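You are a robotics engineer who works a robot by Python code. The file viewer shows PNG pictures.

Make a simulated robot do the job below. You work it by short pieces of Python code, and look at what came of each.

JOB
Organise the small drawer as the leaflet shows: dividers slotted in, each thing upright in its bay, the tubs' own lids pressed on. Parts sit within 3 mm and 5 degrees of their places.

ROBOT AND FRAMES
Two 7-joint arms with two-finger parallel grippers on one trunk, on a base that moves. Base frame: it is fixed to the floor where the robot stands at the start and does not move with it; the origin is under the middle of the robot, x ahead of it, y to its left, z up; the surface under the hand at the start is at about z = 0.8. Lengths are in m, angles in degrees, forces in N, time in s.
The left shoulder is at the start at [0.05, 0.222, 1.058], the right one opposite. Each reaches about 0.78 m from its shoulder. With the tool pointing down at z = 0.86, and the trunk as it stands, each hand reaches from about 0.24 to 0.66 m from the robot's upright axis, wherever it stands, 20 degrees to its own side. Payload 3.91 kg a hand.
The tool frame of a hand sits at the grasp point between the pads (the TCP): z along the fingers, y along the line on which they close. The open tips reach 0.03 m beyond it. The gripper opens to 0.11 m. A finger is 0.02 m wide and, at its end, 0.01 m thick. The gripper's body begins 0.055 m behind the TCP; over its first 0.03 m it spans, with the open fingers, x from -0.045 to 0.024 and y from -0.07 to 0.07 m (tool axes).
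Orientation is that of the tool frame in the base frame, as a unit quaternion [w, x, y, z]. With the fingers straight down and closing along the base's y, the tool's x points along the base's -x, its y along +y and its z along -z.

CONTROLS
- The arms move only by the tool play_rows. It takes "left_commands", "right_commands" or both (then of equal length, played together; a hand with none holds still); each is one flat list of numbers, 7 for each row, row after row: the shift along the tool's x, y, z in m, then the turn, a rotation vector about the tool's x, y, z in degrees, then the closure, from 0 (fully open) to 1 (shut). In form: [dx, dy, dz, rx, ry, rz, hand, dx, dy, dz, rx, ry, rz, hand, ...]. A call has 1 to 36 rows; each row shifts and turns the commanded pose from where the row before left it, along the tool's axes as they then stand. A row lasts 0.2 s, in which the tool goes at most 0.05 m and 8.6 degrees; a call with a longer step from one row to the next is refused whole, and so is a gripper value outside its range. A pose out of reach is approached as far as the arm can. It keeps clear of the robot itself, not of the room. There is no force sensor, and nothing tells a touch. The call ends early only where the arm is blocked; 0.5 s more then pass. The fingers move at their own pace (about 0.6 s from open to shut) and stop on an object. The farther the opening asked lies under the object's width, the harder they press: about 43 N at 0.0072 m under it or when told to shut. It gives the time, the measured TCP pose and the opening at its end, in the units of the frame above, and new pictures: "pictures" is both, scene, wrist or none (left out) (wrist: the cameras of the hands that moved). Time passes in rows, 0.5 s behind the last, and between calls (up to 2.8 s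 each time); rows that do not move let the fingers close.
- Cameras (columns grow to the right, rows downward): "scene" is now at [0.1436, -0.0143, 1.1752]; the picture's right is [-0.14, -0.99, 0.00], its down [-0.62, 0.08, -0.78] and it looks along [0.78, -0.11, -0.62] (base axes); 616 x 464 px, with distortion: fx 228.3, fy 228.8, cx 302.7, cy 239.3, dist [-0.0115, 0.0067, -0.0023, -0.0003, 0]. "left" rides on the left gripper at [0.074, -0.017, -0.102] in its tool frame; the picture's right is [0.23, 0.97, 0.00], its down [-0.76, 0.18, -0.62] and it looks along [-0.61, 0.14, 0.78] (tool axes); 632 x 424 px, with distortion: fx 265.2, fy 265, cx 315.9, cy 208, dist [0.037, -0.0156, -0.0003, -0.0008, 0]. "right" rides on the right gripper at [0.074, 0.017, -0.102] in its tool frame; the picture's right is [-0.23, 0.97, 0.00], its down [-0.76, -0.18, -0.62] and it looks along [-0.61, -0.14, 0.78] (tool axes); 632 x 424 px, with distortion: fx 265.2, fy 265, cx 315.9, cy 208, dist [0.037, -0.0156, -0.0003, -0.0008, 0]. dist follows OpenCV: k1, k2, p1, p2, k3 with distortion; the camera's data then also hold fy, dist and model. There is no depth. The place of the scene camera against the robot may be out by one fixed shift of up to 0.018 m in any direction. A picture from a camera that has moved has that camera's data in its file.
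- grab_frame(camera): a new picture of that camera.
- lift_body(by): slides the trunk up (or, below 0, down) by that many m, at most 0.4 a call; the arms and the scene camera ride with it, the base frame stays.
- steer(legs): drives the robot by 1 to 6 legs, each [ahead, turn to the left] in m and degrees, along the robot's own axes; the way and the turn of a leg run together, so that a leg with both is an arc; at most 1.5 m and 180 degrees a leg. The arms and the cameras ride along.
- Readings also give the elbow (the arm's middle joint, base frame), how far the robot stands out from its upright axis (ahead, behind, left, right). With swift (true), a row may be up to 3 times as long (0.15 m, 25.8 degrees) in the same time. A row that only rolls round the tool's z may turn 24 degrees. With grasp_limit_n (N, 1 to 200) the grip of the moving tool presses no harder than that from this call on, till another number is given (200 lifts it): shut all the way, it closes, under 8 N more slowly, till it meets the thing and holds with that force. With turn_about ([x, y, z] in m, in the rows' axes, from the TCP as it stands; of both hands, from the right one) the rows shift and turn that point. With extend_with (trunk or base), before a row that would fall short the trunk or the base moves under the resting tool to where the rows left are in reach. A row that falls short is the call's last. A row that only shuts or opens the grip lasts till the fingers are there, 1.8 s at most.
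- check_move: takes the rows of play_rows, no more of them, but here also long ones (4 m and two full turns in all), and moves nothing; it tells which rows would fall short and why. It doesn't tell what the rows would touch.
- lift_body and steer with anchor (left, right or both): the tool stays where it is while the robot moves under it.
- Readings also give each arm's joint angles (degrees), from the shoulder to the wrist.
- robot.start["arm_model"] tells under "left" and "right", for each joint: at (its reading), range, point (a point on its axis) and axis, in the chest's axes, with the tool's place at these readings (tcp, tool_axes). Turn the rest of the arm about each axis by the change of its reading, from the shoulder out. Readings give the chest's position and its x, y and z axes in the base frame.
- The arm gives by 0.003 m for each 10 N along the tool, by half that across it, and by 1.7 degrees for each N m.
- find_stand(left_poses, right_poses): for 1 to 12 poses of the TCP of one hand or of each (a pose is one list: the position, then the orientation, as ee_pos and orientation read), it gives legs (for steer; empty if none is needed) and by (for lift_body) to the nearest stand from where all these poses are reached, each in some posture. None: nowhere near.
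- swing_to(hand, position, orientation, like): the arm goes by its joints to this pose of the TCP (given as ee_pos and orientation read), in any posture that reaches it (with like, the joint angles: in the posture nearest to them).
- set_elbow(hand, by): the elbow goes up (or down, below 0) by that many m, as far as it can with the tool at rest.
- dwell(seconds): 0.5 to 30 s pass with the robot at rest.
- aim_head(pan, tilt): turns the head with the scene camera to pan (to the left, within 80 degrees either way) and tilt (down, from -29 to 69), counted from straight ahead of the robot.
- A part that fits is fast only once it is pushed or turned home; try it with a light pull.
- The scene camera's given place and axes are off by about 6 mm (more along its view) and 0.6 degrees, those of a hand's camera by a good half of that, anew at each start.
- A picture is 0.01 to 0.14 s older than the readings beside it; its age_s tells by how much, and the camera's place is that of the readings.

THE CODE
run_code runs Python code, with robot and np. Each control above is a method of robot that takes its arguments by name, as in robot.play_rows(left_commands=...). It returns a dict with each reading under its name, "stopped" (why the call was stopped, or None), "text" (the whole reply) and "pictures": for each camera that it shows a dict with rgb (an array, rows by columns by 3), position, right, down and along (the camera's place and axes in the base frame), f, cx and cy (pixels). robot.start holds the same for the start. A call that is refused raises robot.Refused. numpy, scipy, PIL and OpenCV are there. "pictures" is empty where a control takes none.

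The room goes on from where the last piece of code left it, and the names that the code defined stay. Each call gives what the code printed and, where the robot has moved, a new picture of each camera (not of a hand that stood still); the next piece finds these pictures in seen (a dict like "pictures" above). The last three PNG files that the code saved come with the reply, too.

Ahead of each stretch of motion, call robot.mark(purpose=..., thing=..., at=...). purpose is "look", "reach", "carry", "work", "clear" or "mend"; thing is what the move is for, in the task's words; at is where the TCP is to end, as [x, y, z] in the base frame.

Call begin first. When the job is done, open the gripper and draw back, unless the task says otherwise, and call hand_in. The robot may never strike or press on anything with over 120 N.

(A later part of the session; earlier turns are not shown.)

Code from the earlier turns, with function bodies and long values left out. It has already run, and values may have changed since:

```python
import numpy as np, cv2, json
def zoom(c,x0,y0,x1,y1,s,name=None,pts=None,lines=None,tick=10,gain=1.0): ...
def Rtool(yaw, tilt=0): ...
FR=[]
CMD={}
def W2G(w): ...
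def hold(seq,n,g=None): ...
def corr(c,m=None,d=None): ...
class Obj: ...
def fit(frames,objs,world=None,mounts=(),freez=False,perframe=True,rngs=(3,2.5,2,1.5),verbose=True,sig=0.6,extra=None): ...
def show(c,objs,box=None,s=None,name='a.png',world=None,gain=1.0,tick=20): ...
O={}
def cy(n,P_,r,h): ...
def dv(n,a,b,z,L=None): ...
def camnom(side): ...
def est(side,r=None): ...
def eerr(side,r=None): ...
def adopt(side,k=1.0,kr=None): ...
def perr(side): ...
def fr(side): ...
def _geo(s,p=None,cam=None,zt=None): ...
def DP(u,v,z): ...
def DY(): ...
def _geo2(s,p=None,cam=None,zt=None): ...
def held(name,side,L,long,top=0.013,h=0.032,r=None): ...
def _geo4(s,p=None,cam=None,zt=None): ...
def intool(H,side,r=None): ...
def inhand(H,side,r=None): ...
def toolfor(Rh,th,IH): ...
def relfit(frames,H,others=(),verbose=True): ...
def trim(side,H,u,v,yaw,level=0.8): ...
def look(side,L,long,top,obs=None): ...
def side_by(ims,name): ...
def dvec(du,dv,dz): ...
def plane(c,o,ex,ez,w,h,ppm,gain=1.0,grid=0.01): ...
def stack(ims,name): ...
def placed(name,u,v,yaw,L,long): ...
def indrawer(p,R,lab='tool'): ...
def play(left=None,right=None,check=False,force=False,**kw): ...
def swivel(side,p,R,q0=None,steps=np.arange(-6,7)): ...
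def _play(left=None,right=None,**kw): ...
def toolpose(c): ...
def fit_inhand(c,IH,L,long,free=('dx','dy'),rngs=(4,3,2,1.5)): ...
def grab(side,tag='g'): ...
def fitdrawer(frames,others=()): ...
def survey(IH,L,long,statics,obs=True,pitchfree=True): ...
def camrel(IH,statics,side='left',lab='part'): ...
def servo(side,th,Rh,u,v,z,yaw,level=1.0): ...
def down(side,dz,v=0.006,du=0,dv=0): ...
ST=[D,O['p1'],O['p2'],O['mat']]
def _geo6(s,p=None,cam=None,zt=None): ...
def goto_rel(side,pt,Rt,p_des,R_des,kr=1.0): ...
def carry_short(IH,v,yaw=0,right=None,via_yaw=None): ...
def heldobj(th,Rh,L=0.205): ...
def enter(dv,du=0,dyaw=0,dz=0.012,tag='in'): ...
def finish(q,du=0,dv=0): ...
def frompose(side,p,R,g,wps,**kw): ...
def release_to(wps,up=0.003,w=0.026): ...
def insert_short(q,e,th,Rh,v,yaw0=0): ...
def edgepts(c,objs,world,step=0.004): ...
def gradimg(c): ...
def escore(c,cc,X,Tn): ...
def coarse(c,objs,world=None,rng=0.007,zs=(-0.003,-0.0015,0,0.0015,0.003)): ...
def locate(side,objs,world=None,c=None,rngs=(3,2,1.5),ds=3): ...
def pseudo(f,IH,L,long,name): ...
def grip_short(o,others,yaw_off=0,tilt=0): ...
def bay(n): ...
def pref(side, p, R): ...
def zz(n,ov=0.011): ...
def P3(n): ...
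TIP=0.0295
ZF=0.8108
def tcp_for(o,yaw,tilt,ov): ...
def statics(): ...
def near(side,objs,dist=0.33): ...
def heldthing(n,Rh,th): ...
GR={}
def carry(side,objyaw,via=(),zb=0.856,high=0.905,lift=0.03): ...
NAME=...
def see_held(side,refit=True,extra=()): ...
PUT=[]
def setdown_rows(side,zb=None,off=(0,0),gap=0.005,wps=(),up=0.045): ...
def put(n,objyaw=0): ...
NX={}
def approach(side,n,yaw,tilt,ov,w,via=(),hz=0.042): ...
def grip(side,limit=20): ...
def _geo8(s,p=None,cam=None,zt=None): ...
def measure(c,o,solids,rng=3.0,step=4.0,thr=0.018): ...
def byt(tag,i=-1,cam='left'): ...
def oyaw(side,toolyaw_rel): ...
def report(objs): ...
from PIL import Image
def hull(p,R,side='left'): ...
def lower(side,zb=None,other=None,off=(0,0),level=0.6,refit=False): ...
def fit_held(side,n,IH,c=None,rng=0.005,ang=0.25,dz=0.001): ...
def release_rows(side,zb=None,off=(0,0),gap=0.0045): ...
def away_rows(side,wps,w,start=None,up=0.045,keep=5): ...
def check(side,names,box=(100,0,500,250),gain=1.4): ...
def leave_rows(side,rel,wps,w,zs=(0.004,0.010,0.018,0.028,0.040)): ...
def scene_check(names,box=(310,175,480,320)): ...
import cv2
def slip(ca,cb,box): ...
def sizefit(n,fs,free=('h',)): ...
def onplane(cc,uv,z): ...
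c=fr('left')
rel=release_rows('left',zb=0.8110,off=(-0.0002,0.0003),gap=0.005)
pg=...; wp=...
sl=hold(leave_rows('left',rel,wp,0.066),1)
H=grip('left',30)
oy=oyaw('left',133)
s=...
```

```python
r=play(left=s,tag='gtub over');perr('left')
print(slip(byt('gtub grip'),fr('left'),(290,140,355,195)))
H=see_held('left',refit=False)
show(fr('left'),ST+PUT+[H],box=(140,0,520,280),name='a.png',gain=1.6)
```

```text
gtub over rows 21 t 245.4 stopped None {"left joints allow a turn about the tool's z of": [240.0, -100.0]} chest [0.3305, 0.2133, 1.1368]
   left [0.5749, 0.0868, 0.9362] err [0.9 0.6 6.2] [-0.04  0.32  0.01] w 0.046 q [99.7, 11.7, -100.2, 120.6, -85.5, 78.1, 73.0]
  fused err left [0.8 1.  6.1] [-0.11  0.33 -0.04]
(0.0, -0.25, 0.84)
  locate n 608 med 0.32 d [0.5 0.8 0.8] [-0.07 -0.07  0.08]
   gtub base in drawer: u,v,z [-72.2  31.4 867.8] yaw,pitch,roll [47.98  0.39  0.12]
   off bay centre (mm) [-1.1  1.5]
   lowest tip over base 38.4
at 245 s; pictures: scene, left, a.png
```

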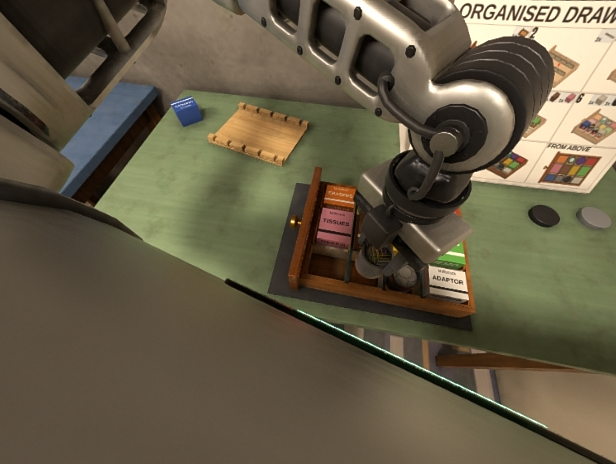

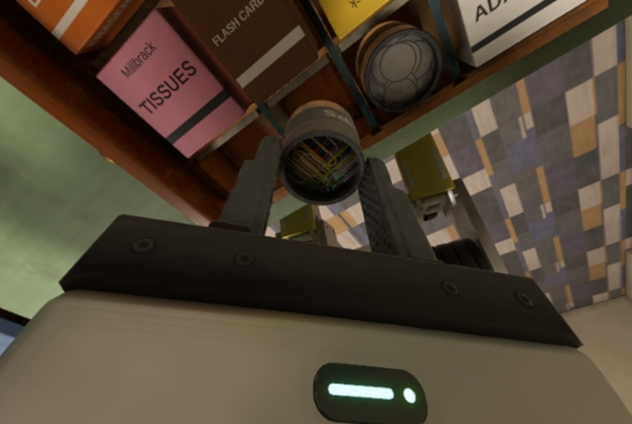

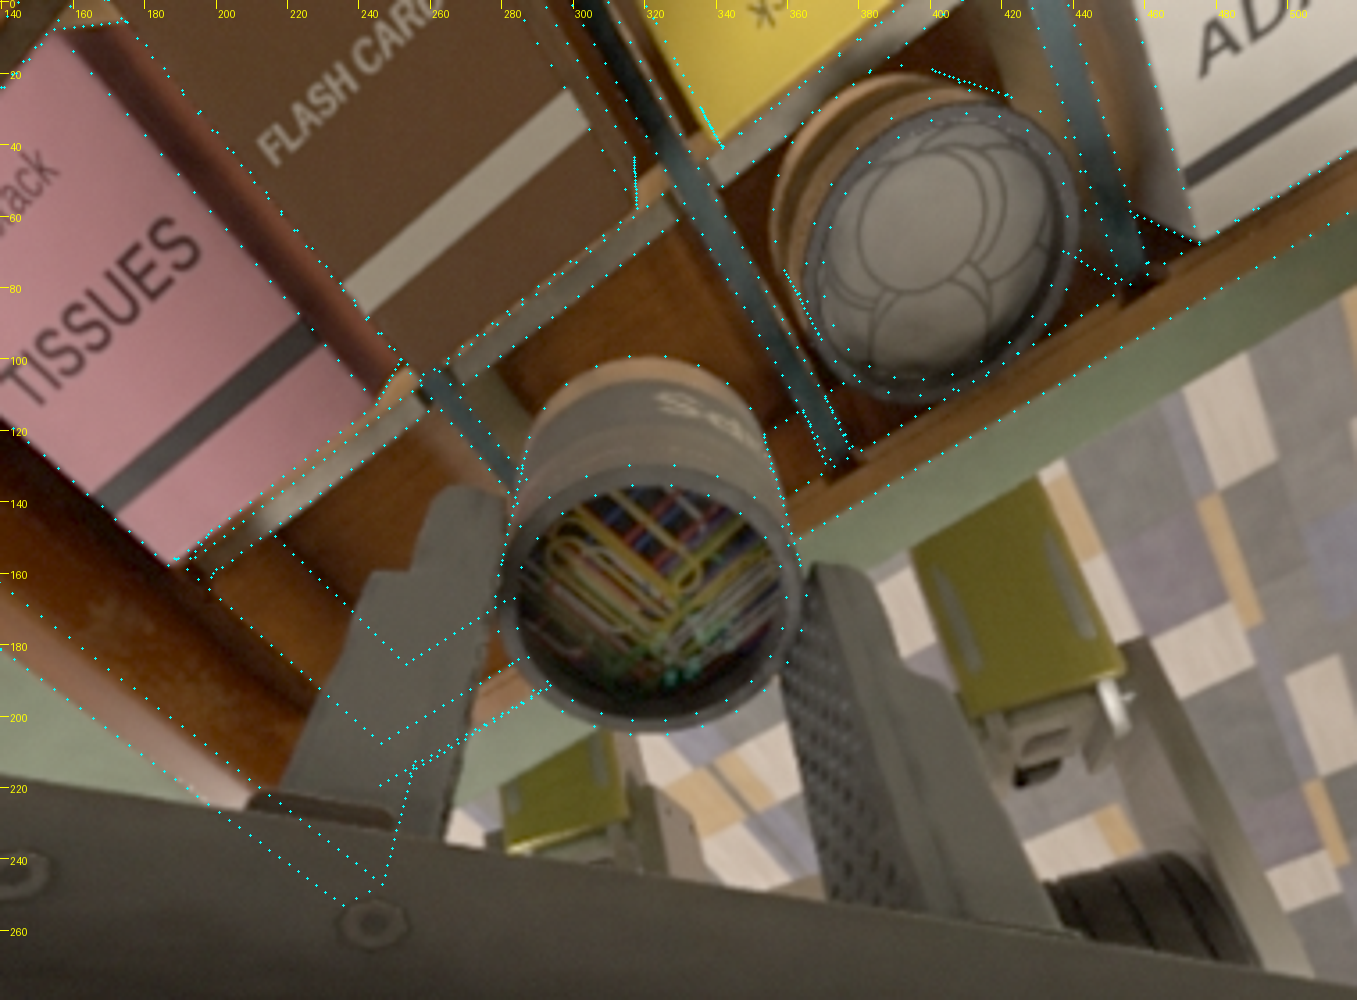

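```python
c=grab('left','gtub over');FR.append(c)
H=see_held('left',refit=False)
H=lower('left',zb=ZF+0.0065,off=(0,-0.001))
print(slip(byt('gtub over'),fr('left'),(290,140,355,195)))
show(fr('left'),ST+PUT+[H],box=(140,0,520,280),name='a.png',gain=1.6)
```

```text
locate n 614 med 0.32 d [0.4 0.7 0.9] [-0.08 -0.1   0.1 ]
   gtub base in drawer: u,v,z [-72.3  31.5 867.7] yaw,pitch,roll [47.95  0.38  0.13]
   off bay centre (mm) [-1.1  1.7]
   lowest tip over base 38.4
gtub low rows 5 t 246.9 stopped None {"left joints allow a turn about the tool's z of": [240.0, -100.0]} chest [0.3304, 0.2133, 1.1368]
   left [0.5744, 0.0835, 0.8837] err [0.1 0.2 4.1] [-0.29 -0.01 -0.09] w 0.046 q [94.3, 9.7, -106.5, 118.5, -93.9, 74.3, 74.2]
  locate n 524 med 0.28 d [ 0.2 -0.3 -0.1] [-0.1   0.04  0.04]
   gtub base in drawer: u,v,z [-70.1  28.2 815.4] yaw,pitch,roll [48.04 -0.03 -0.11]
   off bay centre (mm) [ 1.  -1.7]
   lowest tip over base 38.3
(0.0, 0.0, 0.92)
at 247 s; pictures: scene, left, a.png
```

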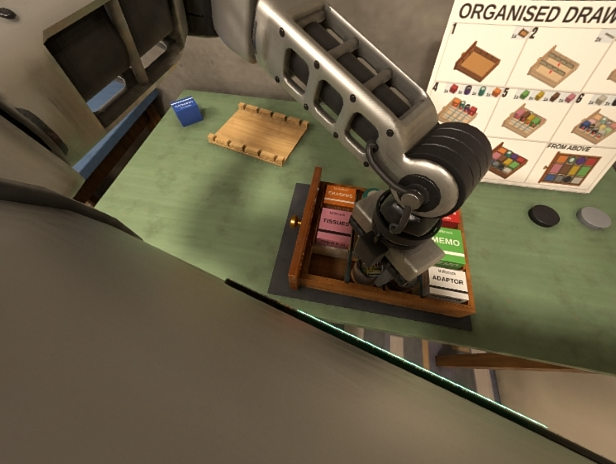

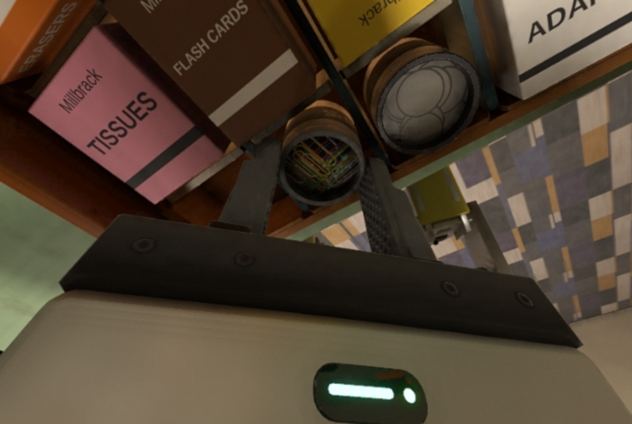

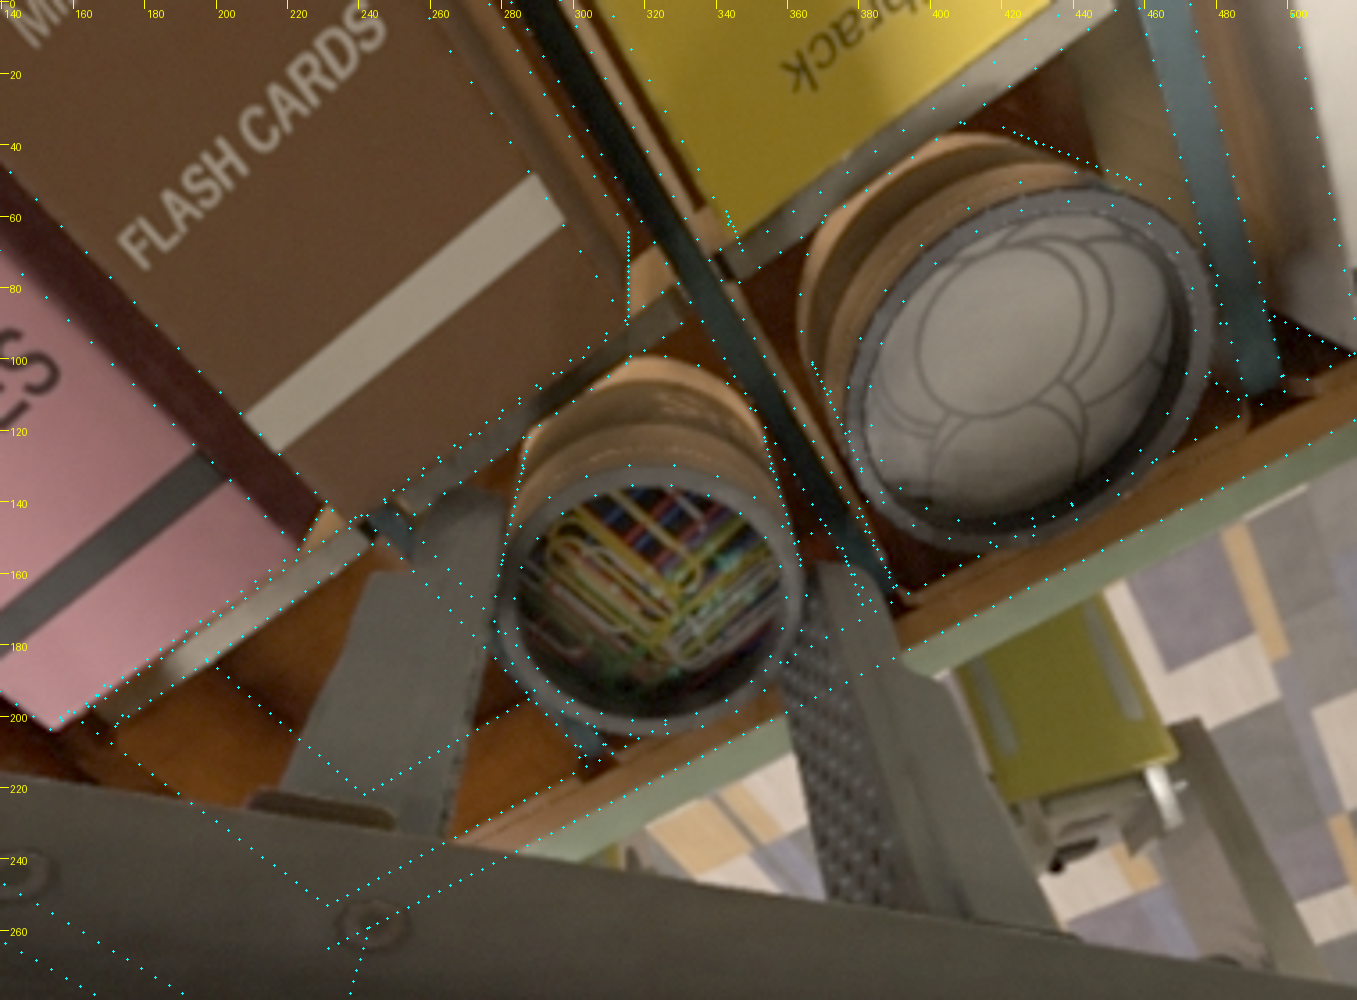

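```python
rel=release_rows('left',zb=0.8110,off=(0,-0.001),gap=0.005)
wp,pg=approach('left','blue',32.48,12,0.009,0.078,via=[dict(p=[0.68,0.18,0.945],R=Rtool(101,2))])
sl=hold(leave_rows('left',rel,wp,0.078,zs=(0.004,0.010,0.018,0.030,0.046)),1);print(len(sl))
robot.mark(purpose="clear",thing=NAME['gtub'],at=list(sl[-1][0]))
r=play(left=sl,tag='blue hover');put('gtub');perr('left')
scene_check(['red','ptub','teal','orange','green','yellow','brown','pink','white','ktub','gtub'])
locate('left',[O['blue']],statics()+PUT)
show(fr('left'),[O['blue']],name='a.png',gain=1.5)
```

```text
26
blue hover rows 26 t 252.6 stopped None {"left joints allow a turn about the tool's z of": [30.0, -310.0]} chest [0.3298, 0.213, 1.1391]
   left [1.0532, 0.5181, 0.9101] err [2.  2.3 2.1] [-0.04  0.03 -0.02] w 0.0781 q [91.6, 54.9, -106.8, 40.9, -85.9, 72.0, -135.8]
  fused err left [2.4 1.8 2.4] [-0.01  0.05 -0.04]
  locate n 515 med 0.18 d [ 0.1 -0.6  0.2] [ 0.02 -0.01  0.03]
   red off [ 2.  -0.2] yaw 0.3
   ptub off [-0.9 -0.5] yaw 
   teal off [0.1 1.6] yaw 
   orange off [ 0.8 -0.4] yaw -0.46
   green off [-0.6 -0.3] yaw 0.39
   yellow off [-0.4  0.5] yaw 0.52
   brown off [0.5 1.1] yaw 0.75
   pink off [ 0.6 -1.6] yaw 0.16
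   white off [ 0.4 -0.9] yaw 0.56
   ktub off [1.1 0.2] yaw 
   gtub off [ 0.1 -0.1] yaw 
  locate n 120 med 0.14 d [0.4 0.5 0.3] [0.07 0.03 0.03]
at 253 s; pictures: scene, left, b.png, a.png
```

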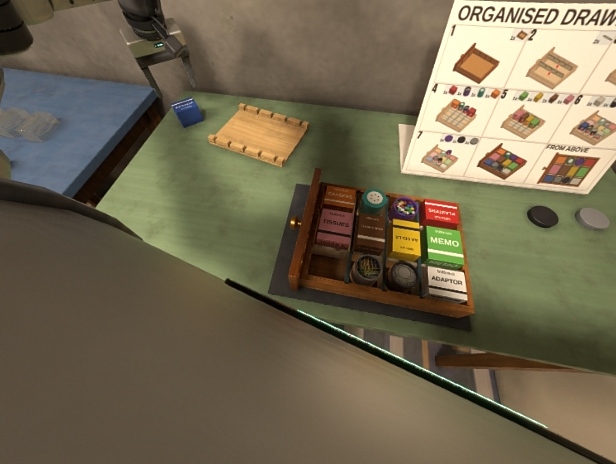

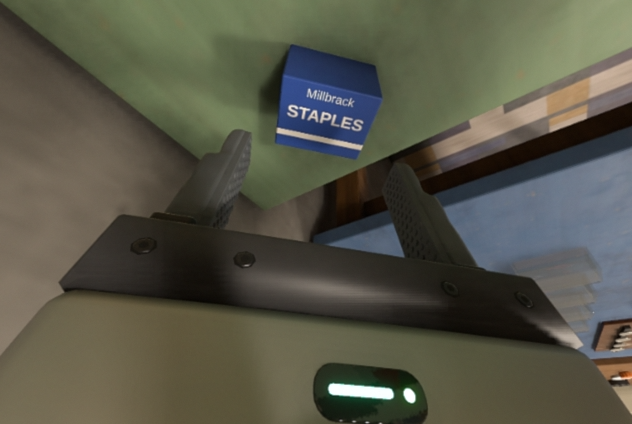

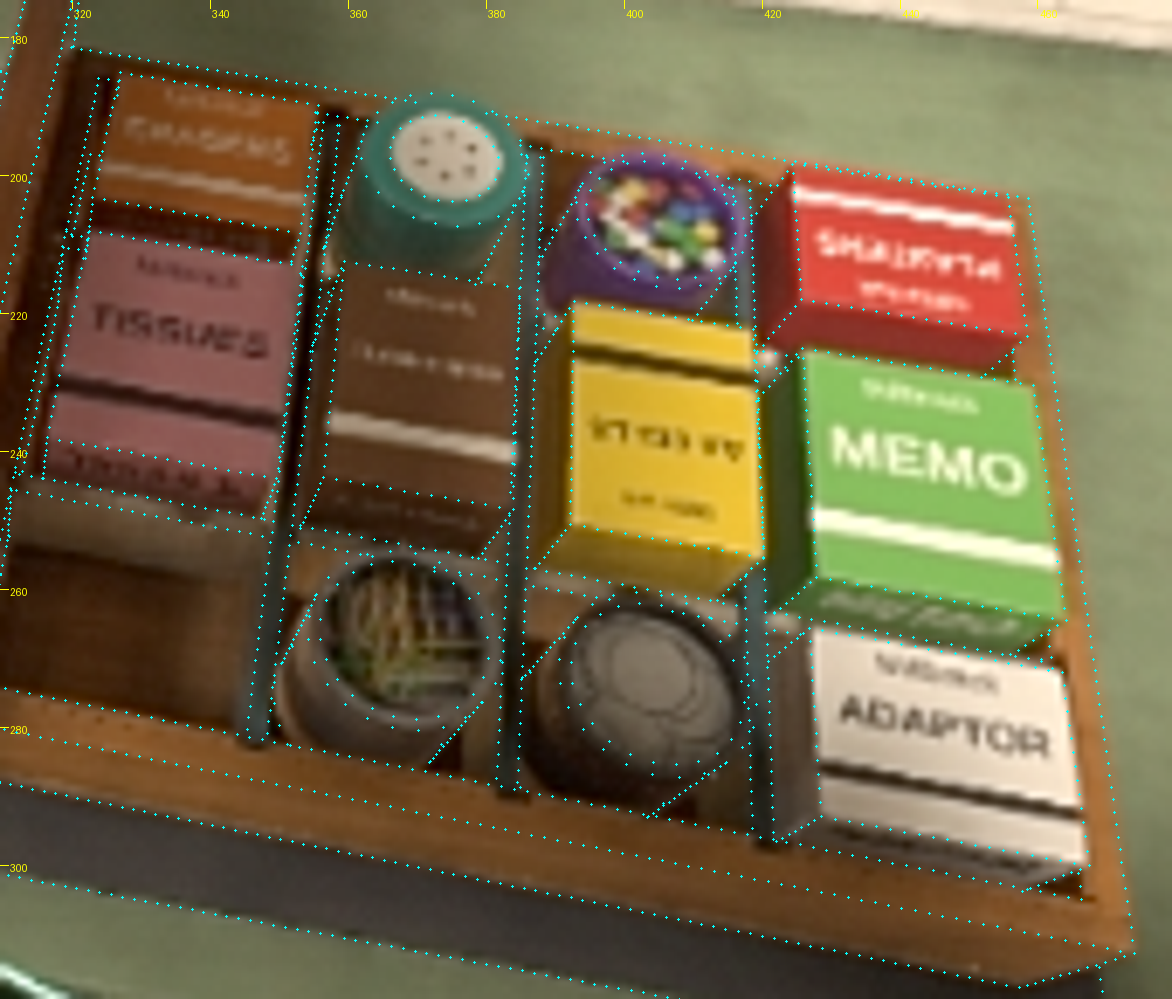

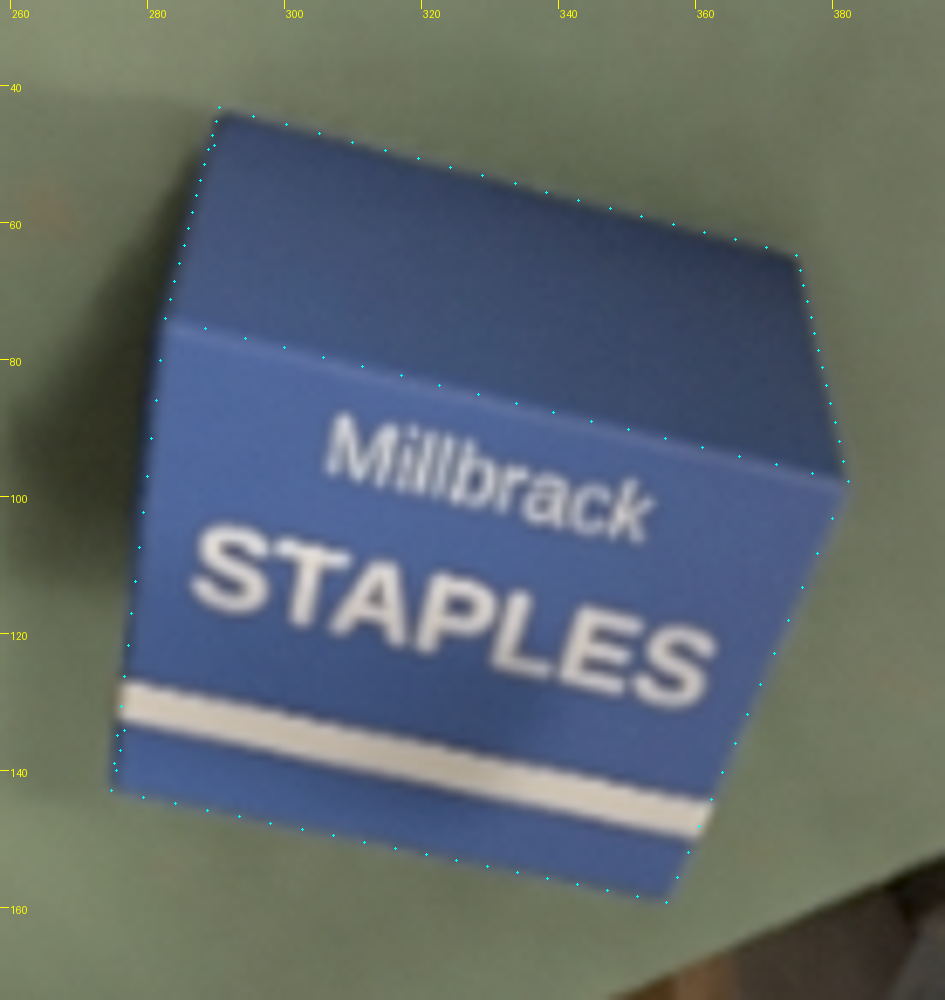

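```python
NX['left']['ov']=0.0085
robot.mark(purpose="reach",thing=NAME['blue'],at=list(pg))
H=grip('left',30);adopt('left',0.9,0.6)
print(GR['left']['wid'],oyaw('left',180))
show(fr('left'),[H],name='a.png',gain=1.5)
oy=round(oyaw('left',180)/90)*90
s=carry('left',oy,via=[dict(p=[0.93,0.43,0.95],R=Rtool(68,12)),dict(p=[0.73,0.27,0.968],R=Rtool(126,12))],high=0.898,lift=0.035,zb=0.862)
print(len(s),s[-1][0]);play(left=s,check=True)
```

```text
blue grip rows 5 t 254.9 stopped None {"left joints allow a turn about the tool's z of": [30.0, -310.0]} chest [0.3299, 0.213, 1.1391]
   left [1.0493, 0.5153, 0.8657] err [0.9 1.4 1.9] [-0.16  0.11  0.07] w 0.0596 q [85.8, 54.2, -106.4, 40.6, -85.0, 66.6, -134.6]
  fused err left [0.8 1.1 2.2] [-0.14  0.09  0.01]
  held blue base in tool [ 6.7 -0.2 65. ] moved [ 1.4 -0.2 -0.4] turned [ 0.05 -0.16  0.16] n 123 med 0.09
0.0596 89.8292772824687
26 [0.59488714 0.15024627 0.92697521]
26 rows: every row is in reach
at 255 s; pictures: scene, left, a.png
```

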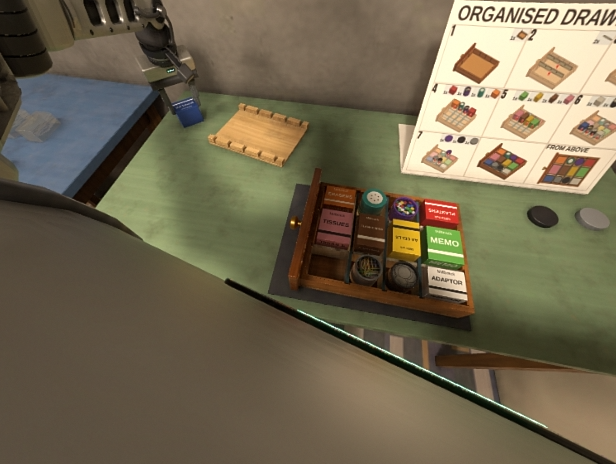

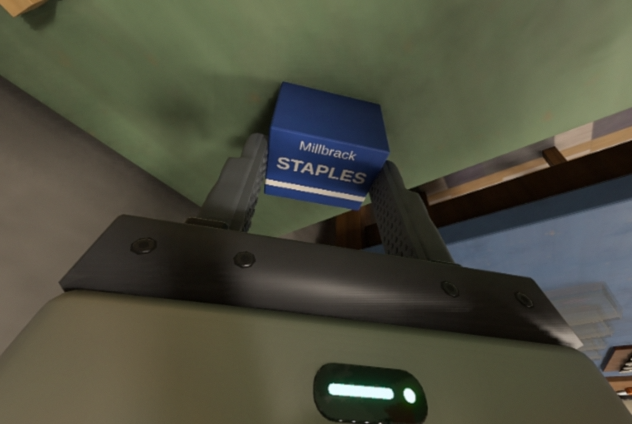

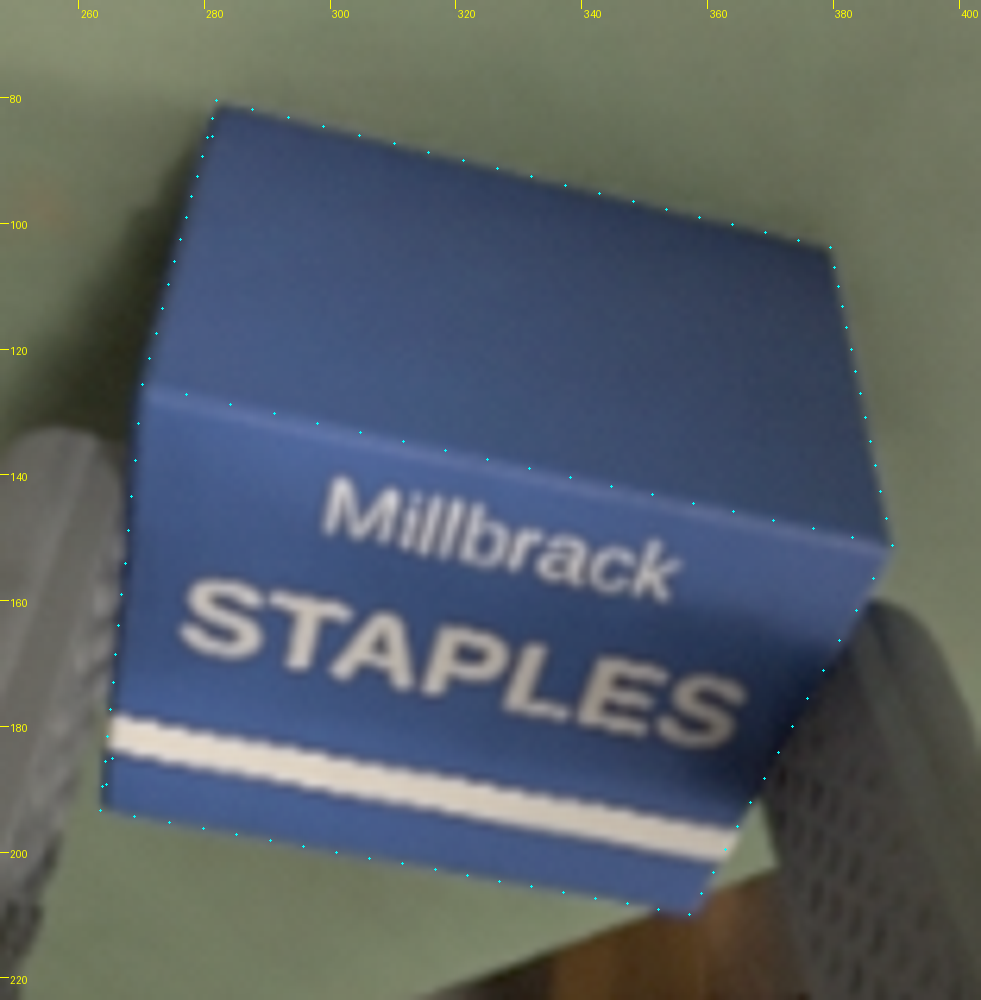

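```python
s=s[:-5]+[s[-6]]+s[-5:]
r=play(left=s,tag='blue over');perr('left')
print(slip(byt('blue grip'),fr('left'),(278,140,368,186)))
H=see_held('left',refit=False)
show(fr('left'),ST+PUT+[H],box=(140,0,520,280),name='a.png',gain=1.6)
```

```text
blue over rows 27 t 260.5 stopped None {"left joints allow a turn about the tool's z of": [280.0, -110.0]} chest [0.3303, 0.2122, 1.1391]
   left [0.5946, 0.1514, 0.9275] err [-0.3  1.2  0.5] [-0.3  -0.01  0.18] w 0.0596 q [102.8, 27.1, -107.9, 126.2, -75.8, 70.0, 106.2]
  fused err left [0.2 1.2 0.4] [-0.25 -0.    0.16]
(0.0, -0.5, 0.96)
  locate n 464 med 0.43 d [-0.5 -0.2  0.4] [-0.13 -0.08  0.08]
   blue base in drawer: u,v,z [-71.5  98.7 862.1] yaw,pitch,roll [90.03  0.22  0.1 ]
   off bay centre (mm) [-0.4  1.8]
   lowest tip over base 34.2
at 261 s; pictures: scene, left, a.png
```

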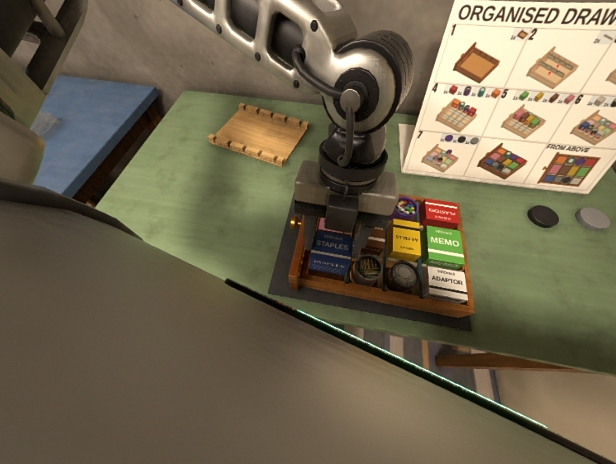

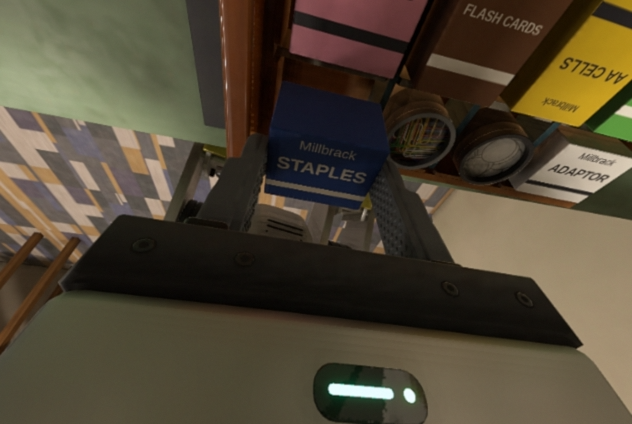

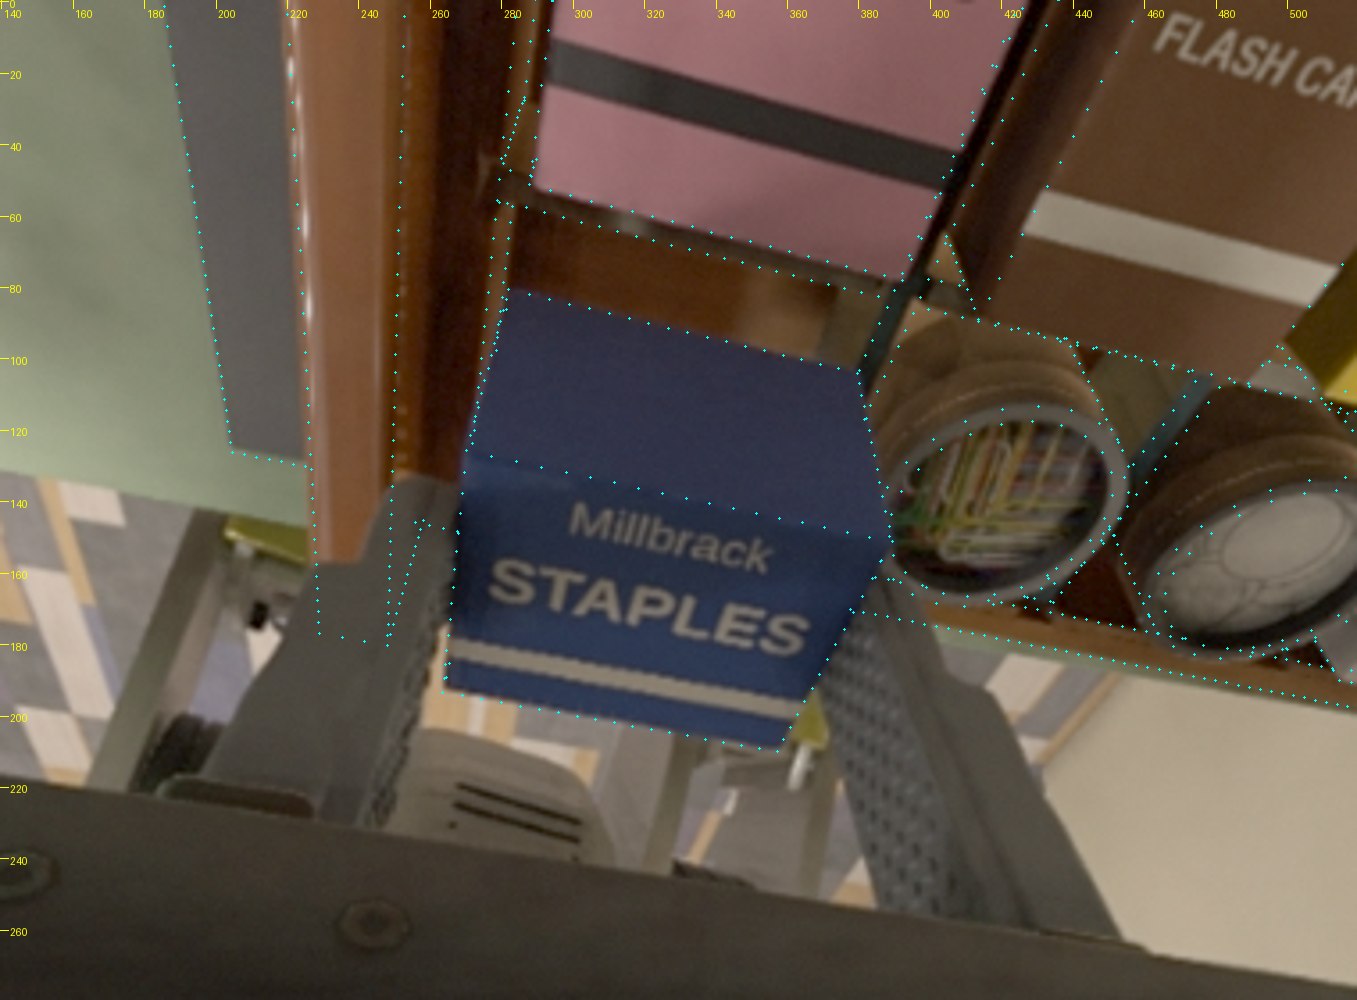

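```python
c=fr('left');cc=corr(c);pt,Rt=toolpose(c)
K=np.array([[cc['f'],0,cc['cx']],[0,cc['fy'],cc['cy']],[0,0,1]])
for nm,uv in dict(step_out=(226,157),step_in=(240,157),tip_out=(249,134),tip_in=(267,136)).items():
    x=cv2.undistortPoints(np.array([[uv]],float),K,np.array(cc['dist'],float))[0,0]
    d=Rt.T@(np.array(cc['along'])+x[0]*np.array(cc['right'])+x[1]*np.array(cc['down']));p=Rt.T@(np.array(cc['position'])-pt)
    print(nm,[((p+d*(X_-p[0])/d[0])*1000).round(1) for X_ in(0.010,0.012)])
sizefit('gtub',[dict(c,world=ST+PUT+[H])],());sizefit('ktub',[dict(c,world=ST+PUT+[H])],())
```

```text
step_out [array([ 10. , -45.3,  -0.4]), array([ 12. , -44.4,  -3.8])]
step_in [array([ 10. , -39.8,   1.8]), array([ 12. , -39.2,  -1.6])]
tip_out [array([ 10. , -40.5,  26.2]), array([ 12. , -39.9,  22. ])]
tip_in [array([ 10. , -31.7,  28.2]), array([ 12. , -31.3,  23.9])]
gtub x=574.6(0.2) y=87.0(0.2) n 58 med 0.26
   gtub off [0.4 0.6] yaw 
ktub x=560.3(0.2) y=27.5(0.4) n 38 med 0.46
   ktub off [-0.8  0.5] yaw
at 261 s; pictures: none, as the robot has not moved
```

```python
H=see_held('left',refit=False)
H=lower('left',zb=0.8175,off=(0,0.0008))
print(slip(byt('blue over'),fr('left'),(278,140,368,186)))
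show(fr('left'),ST+PUT+[H],box=(140,0,520,280),name='a.png',gain=1.8)
```

```text
locate n 479 med 0.38 d [-0.8 -0.   0.3] [-0.05 -0.05  0.12]
   blue base in drawer: u,v,z [-71.4  99.  862.2] yaw,pitch,roll [90.02  0.26  0.01]
   off bay centre (mm) [-0.2  2.1]
   lowest tip over base 34.2
blue low rows 4 t 261.6 stopped None {"left joints allow a turn about the tool's z of": [280.0, -100.0]} chest [0.3304, 0.2122, 1.1391]
   left [0.5936, 0.1508, 0.8828] err [-1.2  2.   0.5] [0.24 0.07 0.14] w 0.0596 q [97.5, 25.0, -112.6, 124.2, -83.0, 66.6, 107.1]
  locate n 337 med 0.21 d [-2.4 -1.1 -0.5] [-0.05 -0.1  -0.05]
   blue base in drawer: u,v,z [-71.8  98.9 817.1] yaw,pitch,roll [90.   -0.33  0.26]
   off bay centre (mm) [-0.6  2. ]
   lowest tip over base 34.0
(0.0, 0.0, 0.99)
at 262 s; pictures: scene, left, a.png
```

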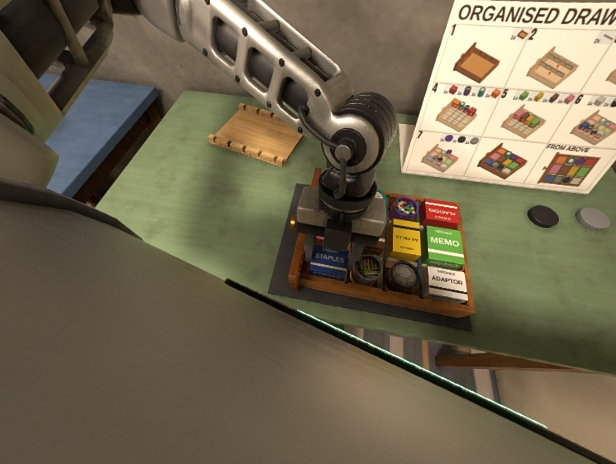

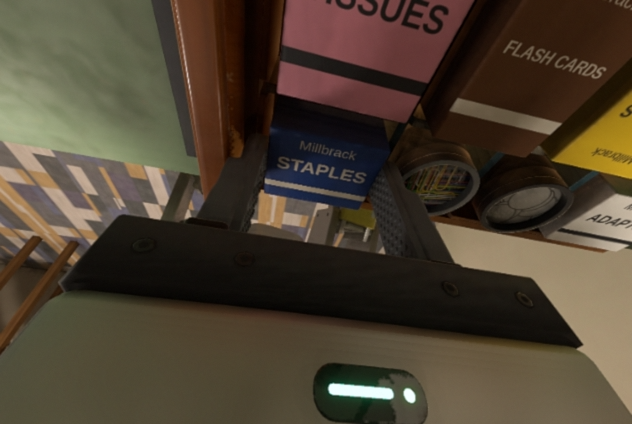

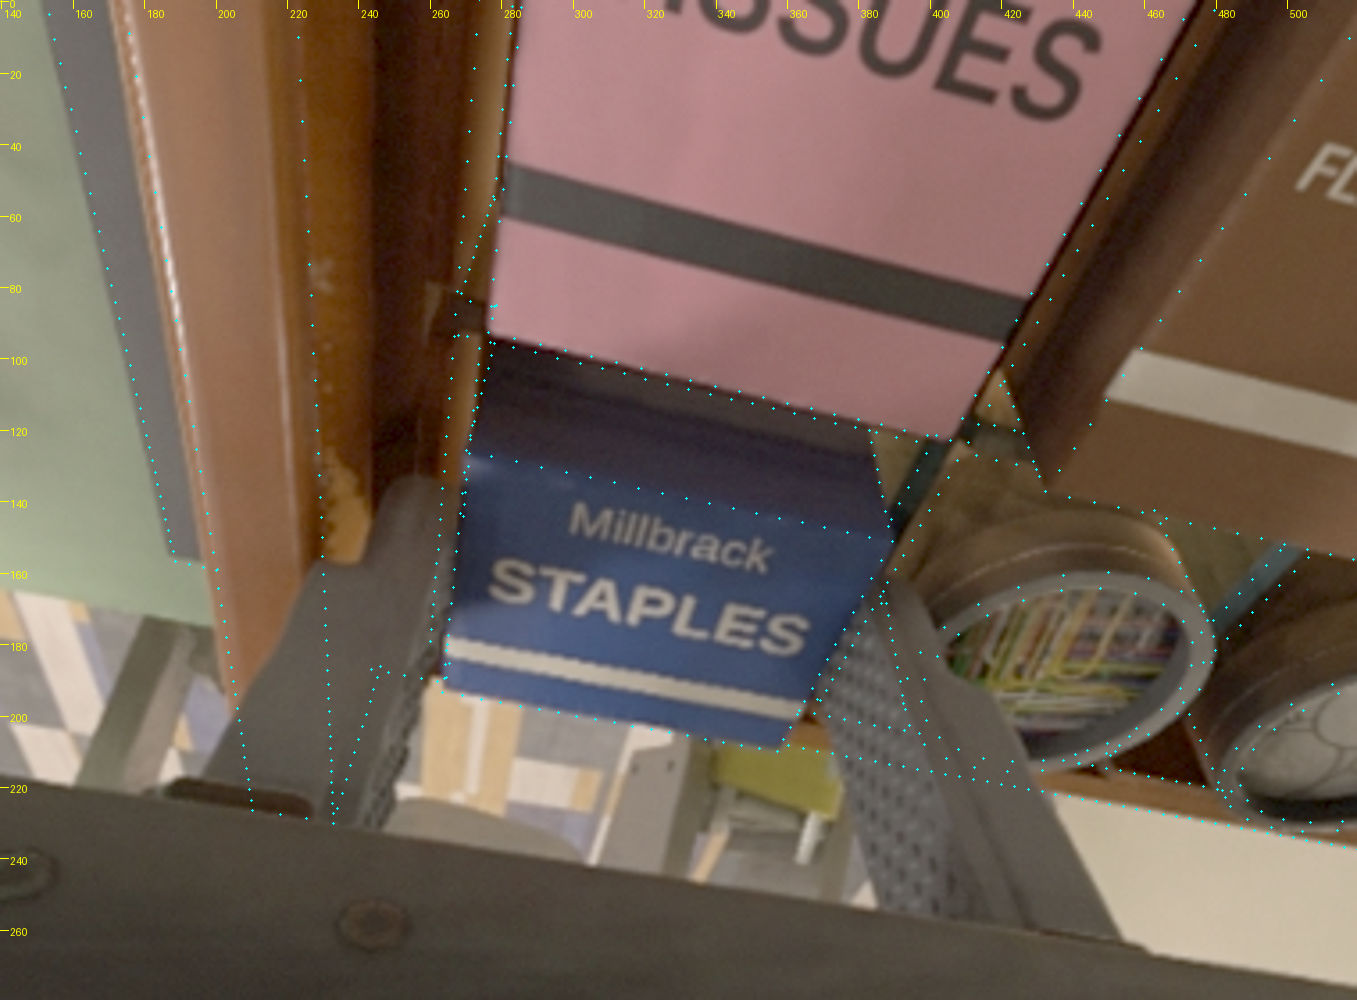

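```python
c=CMD['left'];p1=c['p']+dvec(0.0006,-0.0011,-0.0025)
r=play(left=[(p1,c['R'],1.0)],tag='blue trim');perr('left')
H=see_held('left',refit=False)
```

```text
blue trim rows 1 t 262.1 stopped None {"left joints allow a turn about the tool's z of": [280.0, -100.0]} chest [0.3304, 0.2122, 1.139]
   left [0.5946, 0.1486, 0.8786] err [-0.6  1.  -1.2] [0.35 0.05 0.13] w 0.0596 q [97.2, 24.8, -112.8, 123.7, -83.3, 66.5, 106.9]
  fused err left [-0.3  1.5 -0.7] [0.3  0.03 0.14]
  locate n 361 med 0.34 d [-1.1 -0.7 -0.5] [-0.27 -0.11  0.01]
   blue base in drawer: u,v,z [-70.9  98.1 814.7] yaw,pitch,roll [90.05 -0.4   0.33]
   off bay centre (mm) [0.2 1.2]
   lowest tip over base 33.9
at 262 s; pictures: scene
```

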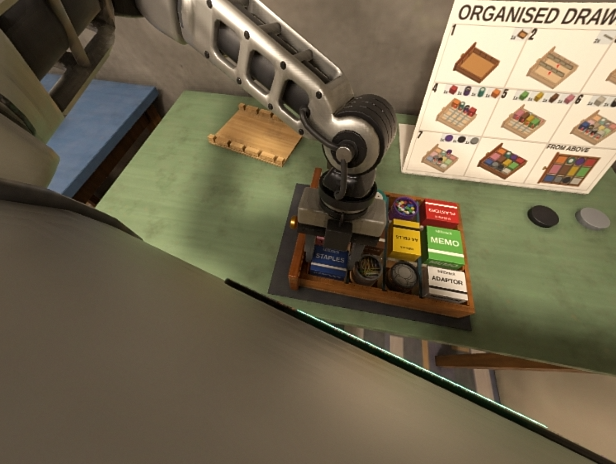

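```python
c=CMD['left'];rel=[(c['p'].copy(),c['R'],W2G(0.0596+0.004))]*2
sl=leave_rows('left',rel,[dict(p=[0.655,0.22,0.96],R=Rtool(163,9)),dict(p=[0.75,0.39,0.97],R=Rtool(150,0))],0.0636,zs=(0.004,0.010,0.018,0.030,0.046,0.058))
sl=[(p,R,rel[0][2] if i<11 else 0.0) for i,(p,R,g) in enumerate(sl)];print(len(sl))
robot.mark(purpose="clear",thing=NAME['blue'],at=list(sl[-1][0]))
r=play(left=sl,tag='left parked');put('blue',90);O['blue'].p['lx']=0.0595;perr('left')
ALL=['red','ptub','teal','orange','green','yellow','brown','pink','white','ktub','gtub','blue']
scene_check(ALL)
c=grab('right','plid hover');FR.append(c)
o=O['plid'];print(o.p,o.fixed)
locate('right',[o],statics()+PUT)
show(c,[o],name='a.png',gain=2.0)
```

```text
16
left parked rows 16 t 266.1 stopped None {"left joints allow a turn about the tool's z of": [210.0, -130.0]} chest [0.3296, 0.2139, 1.1369]
   left [0.7533, 0.3919, 0.9708] err [3.3 1.9 0.8] [ 0.17  0.19 -0.02] w 0.1099 q [111.6, 87.3, -106.9, 129.7, -86.1, 93.1, 37.2]
  fused err left [2.8 1.8 0.9] [0.1  0.21 0.01]
  locate n 502 med 0.18 d [ 0.1 -0.6  0.4] [0.01 0.01 0.  ]
   red off [ 2.  -0.1] yaw 0.2
   ptub off [-1.4 -0.1] yaw 
   teal off [-0.   1.7] yaw 
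   orange off [ 0.6 -0.4] yaw -0.09
   green off [-0.6 -0.3] yaw 0.64
   yellow off [-0.6  0.6] yaw 0.36
   brown off [0.4 1.1] yaw 0.68
   pink off [ 0.7 -1.6] yaw -0.06
   white off [ 0.4 -0.9] yaw 0.41
   ktub off [-0.  1.] yaw 
   gtub off [ 0.4 -0.8] yaw 
   blue off [ 0.3 -0.5] yaw 0.33
{'x': np.float64(0.4875611485154925), 'y': np.float64(-0.4261013406316769), 'r': np.float64(0.026671838729819795), 'h': np.float64(0.009453006086449174)} set()
  locate n 33 med 0.24 d [-4.2  1.8 -0.1] [-0.06 -0.13 -0.04]
at 266 s; pictures: scene, left, b.png, a.png
```

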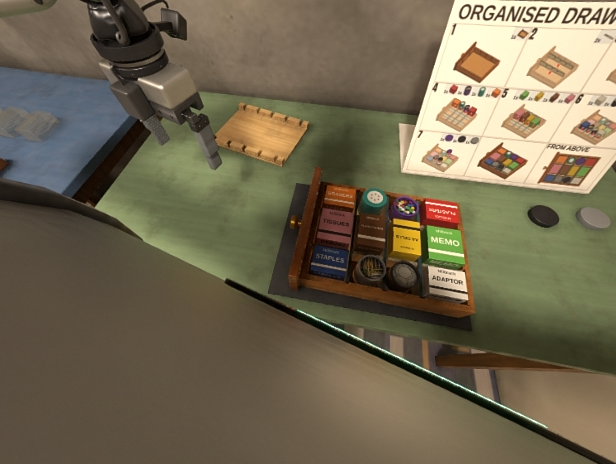

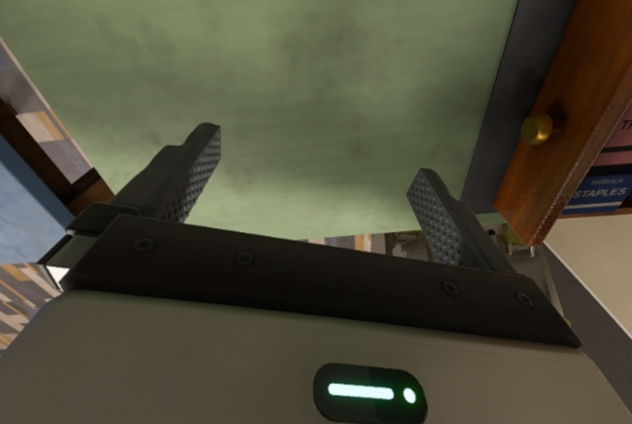

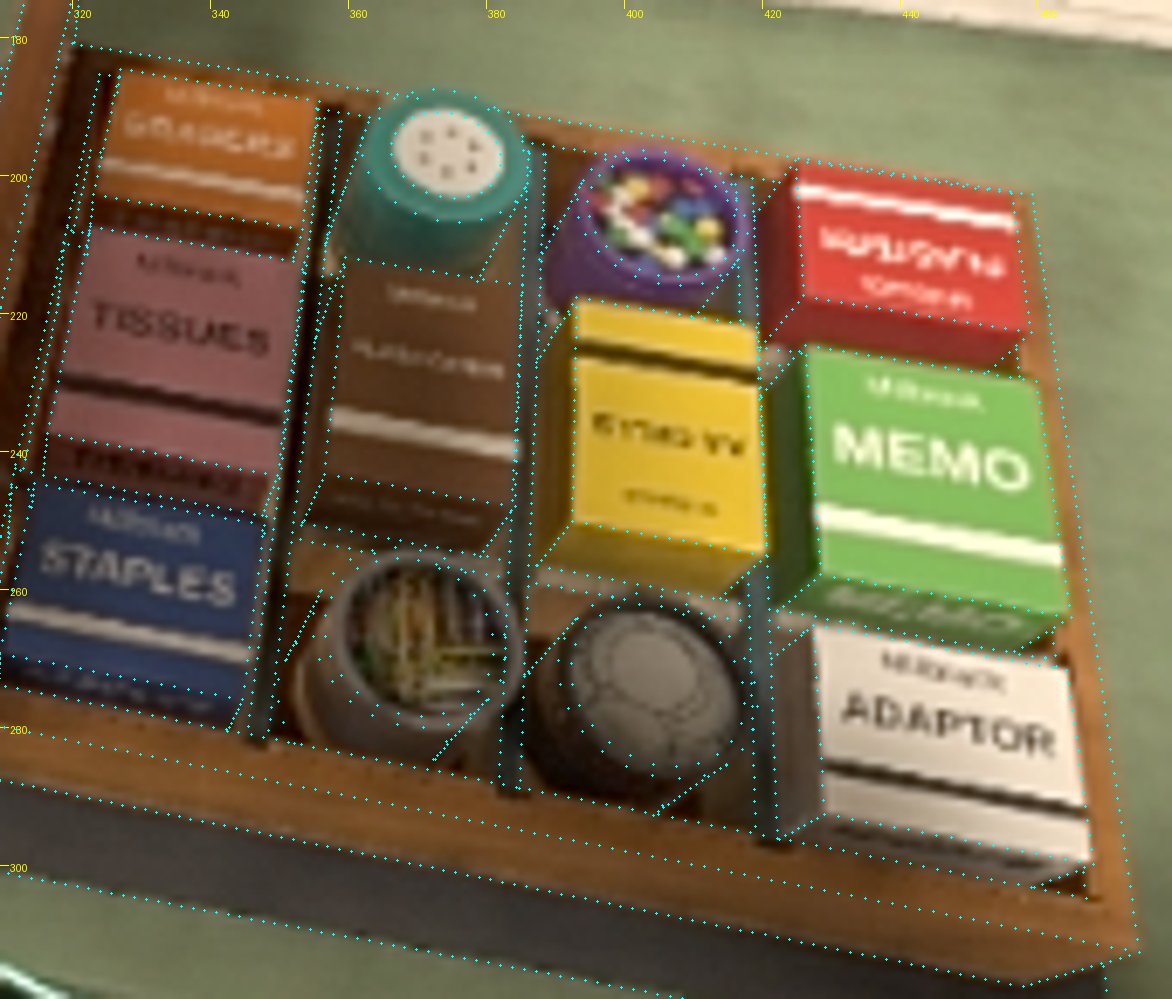

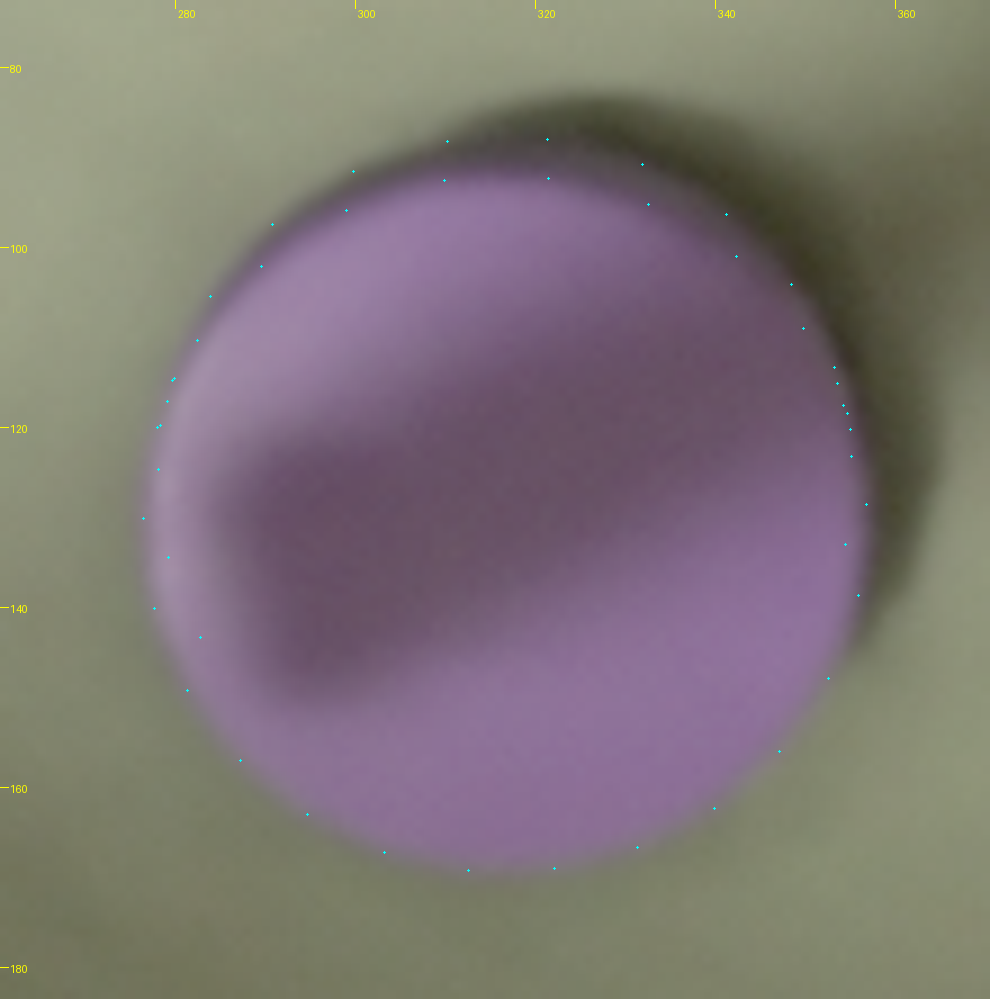

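```python
cs=grab('scene');cs['d']=np.zeros(6);cs['world']=ST+PUT;locate('left',ST,ST+PUT,c=cs)
o=O['gtub'];q=DP(*(np.array(bay('gtub'))+[0,-0.004]),0);o.p.update(x=q[0],y=q[1])
fit([cs],[o],perframe=False,rngs=(1.5,1.2),verbose=False);report([o])
a=byt('blue hover',cam='scene')
I=Image.new('RGB',(1440,640));I.paste(zoom(a,340,245,420,305,9,gain=1.6),(0,0));I.paste(show(cs,[o,O['ktub']]+ST,box=(340,245,420,305),s=9,name=None,world=ST+PUT,gain=1.6),(720,0));I.save('a.png')
print('gtub',slip(a,cs,(360,257,380,277)),'ktub',slip(a,cs,(393,262,415,285)),'brown',slip(a,cs,(358,214,384,244)))
```

```text
locate n 503 med 0.18 d [ 0.1 -0.6  0.4] [0.01 0.01 0.  ]
   gtub off [ 0.6 -4.9] yaw 
gtub (3.5, 0.75, 0.86) ktub (0.5, -0.25, 0.96) brown (0.25, -0.5, 0.96)
at 266 s; pictures: a.png
```

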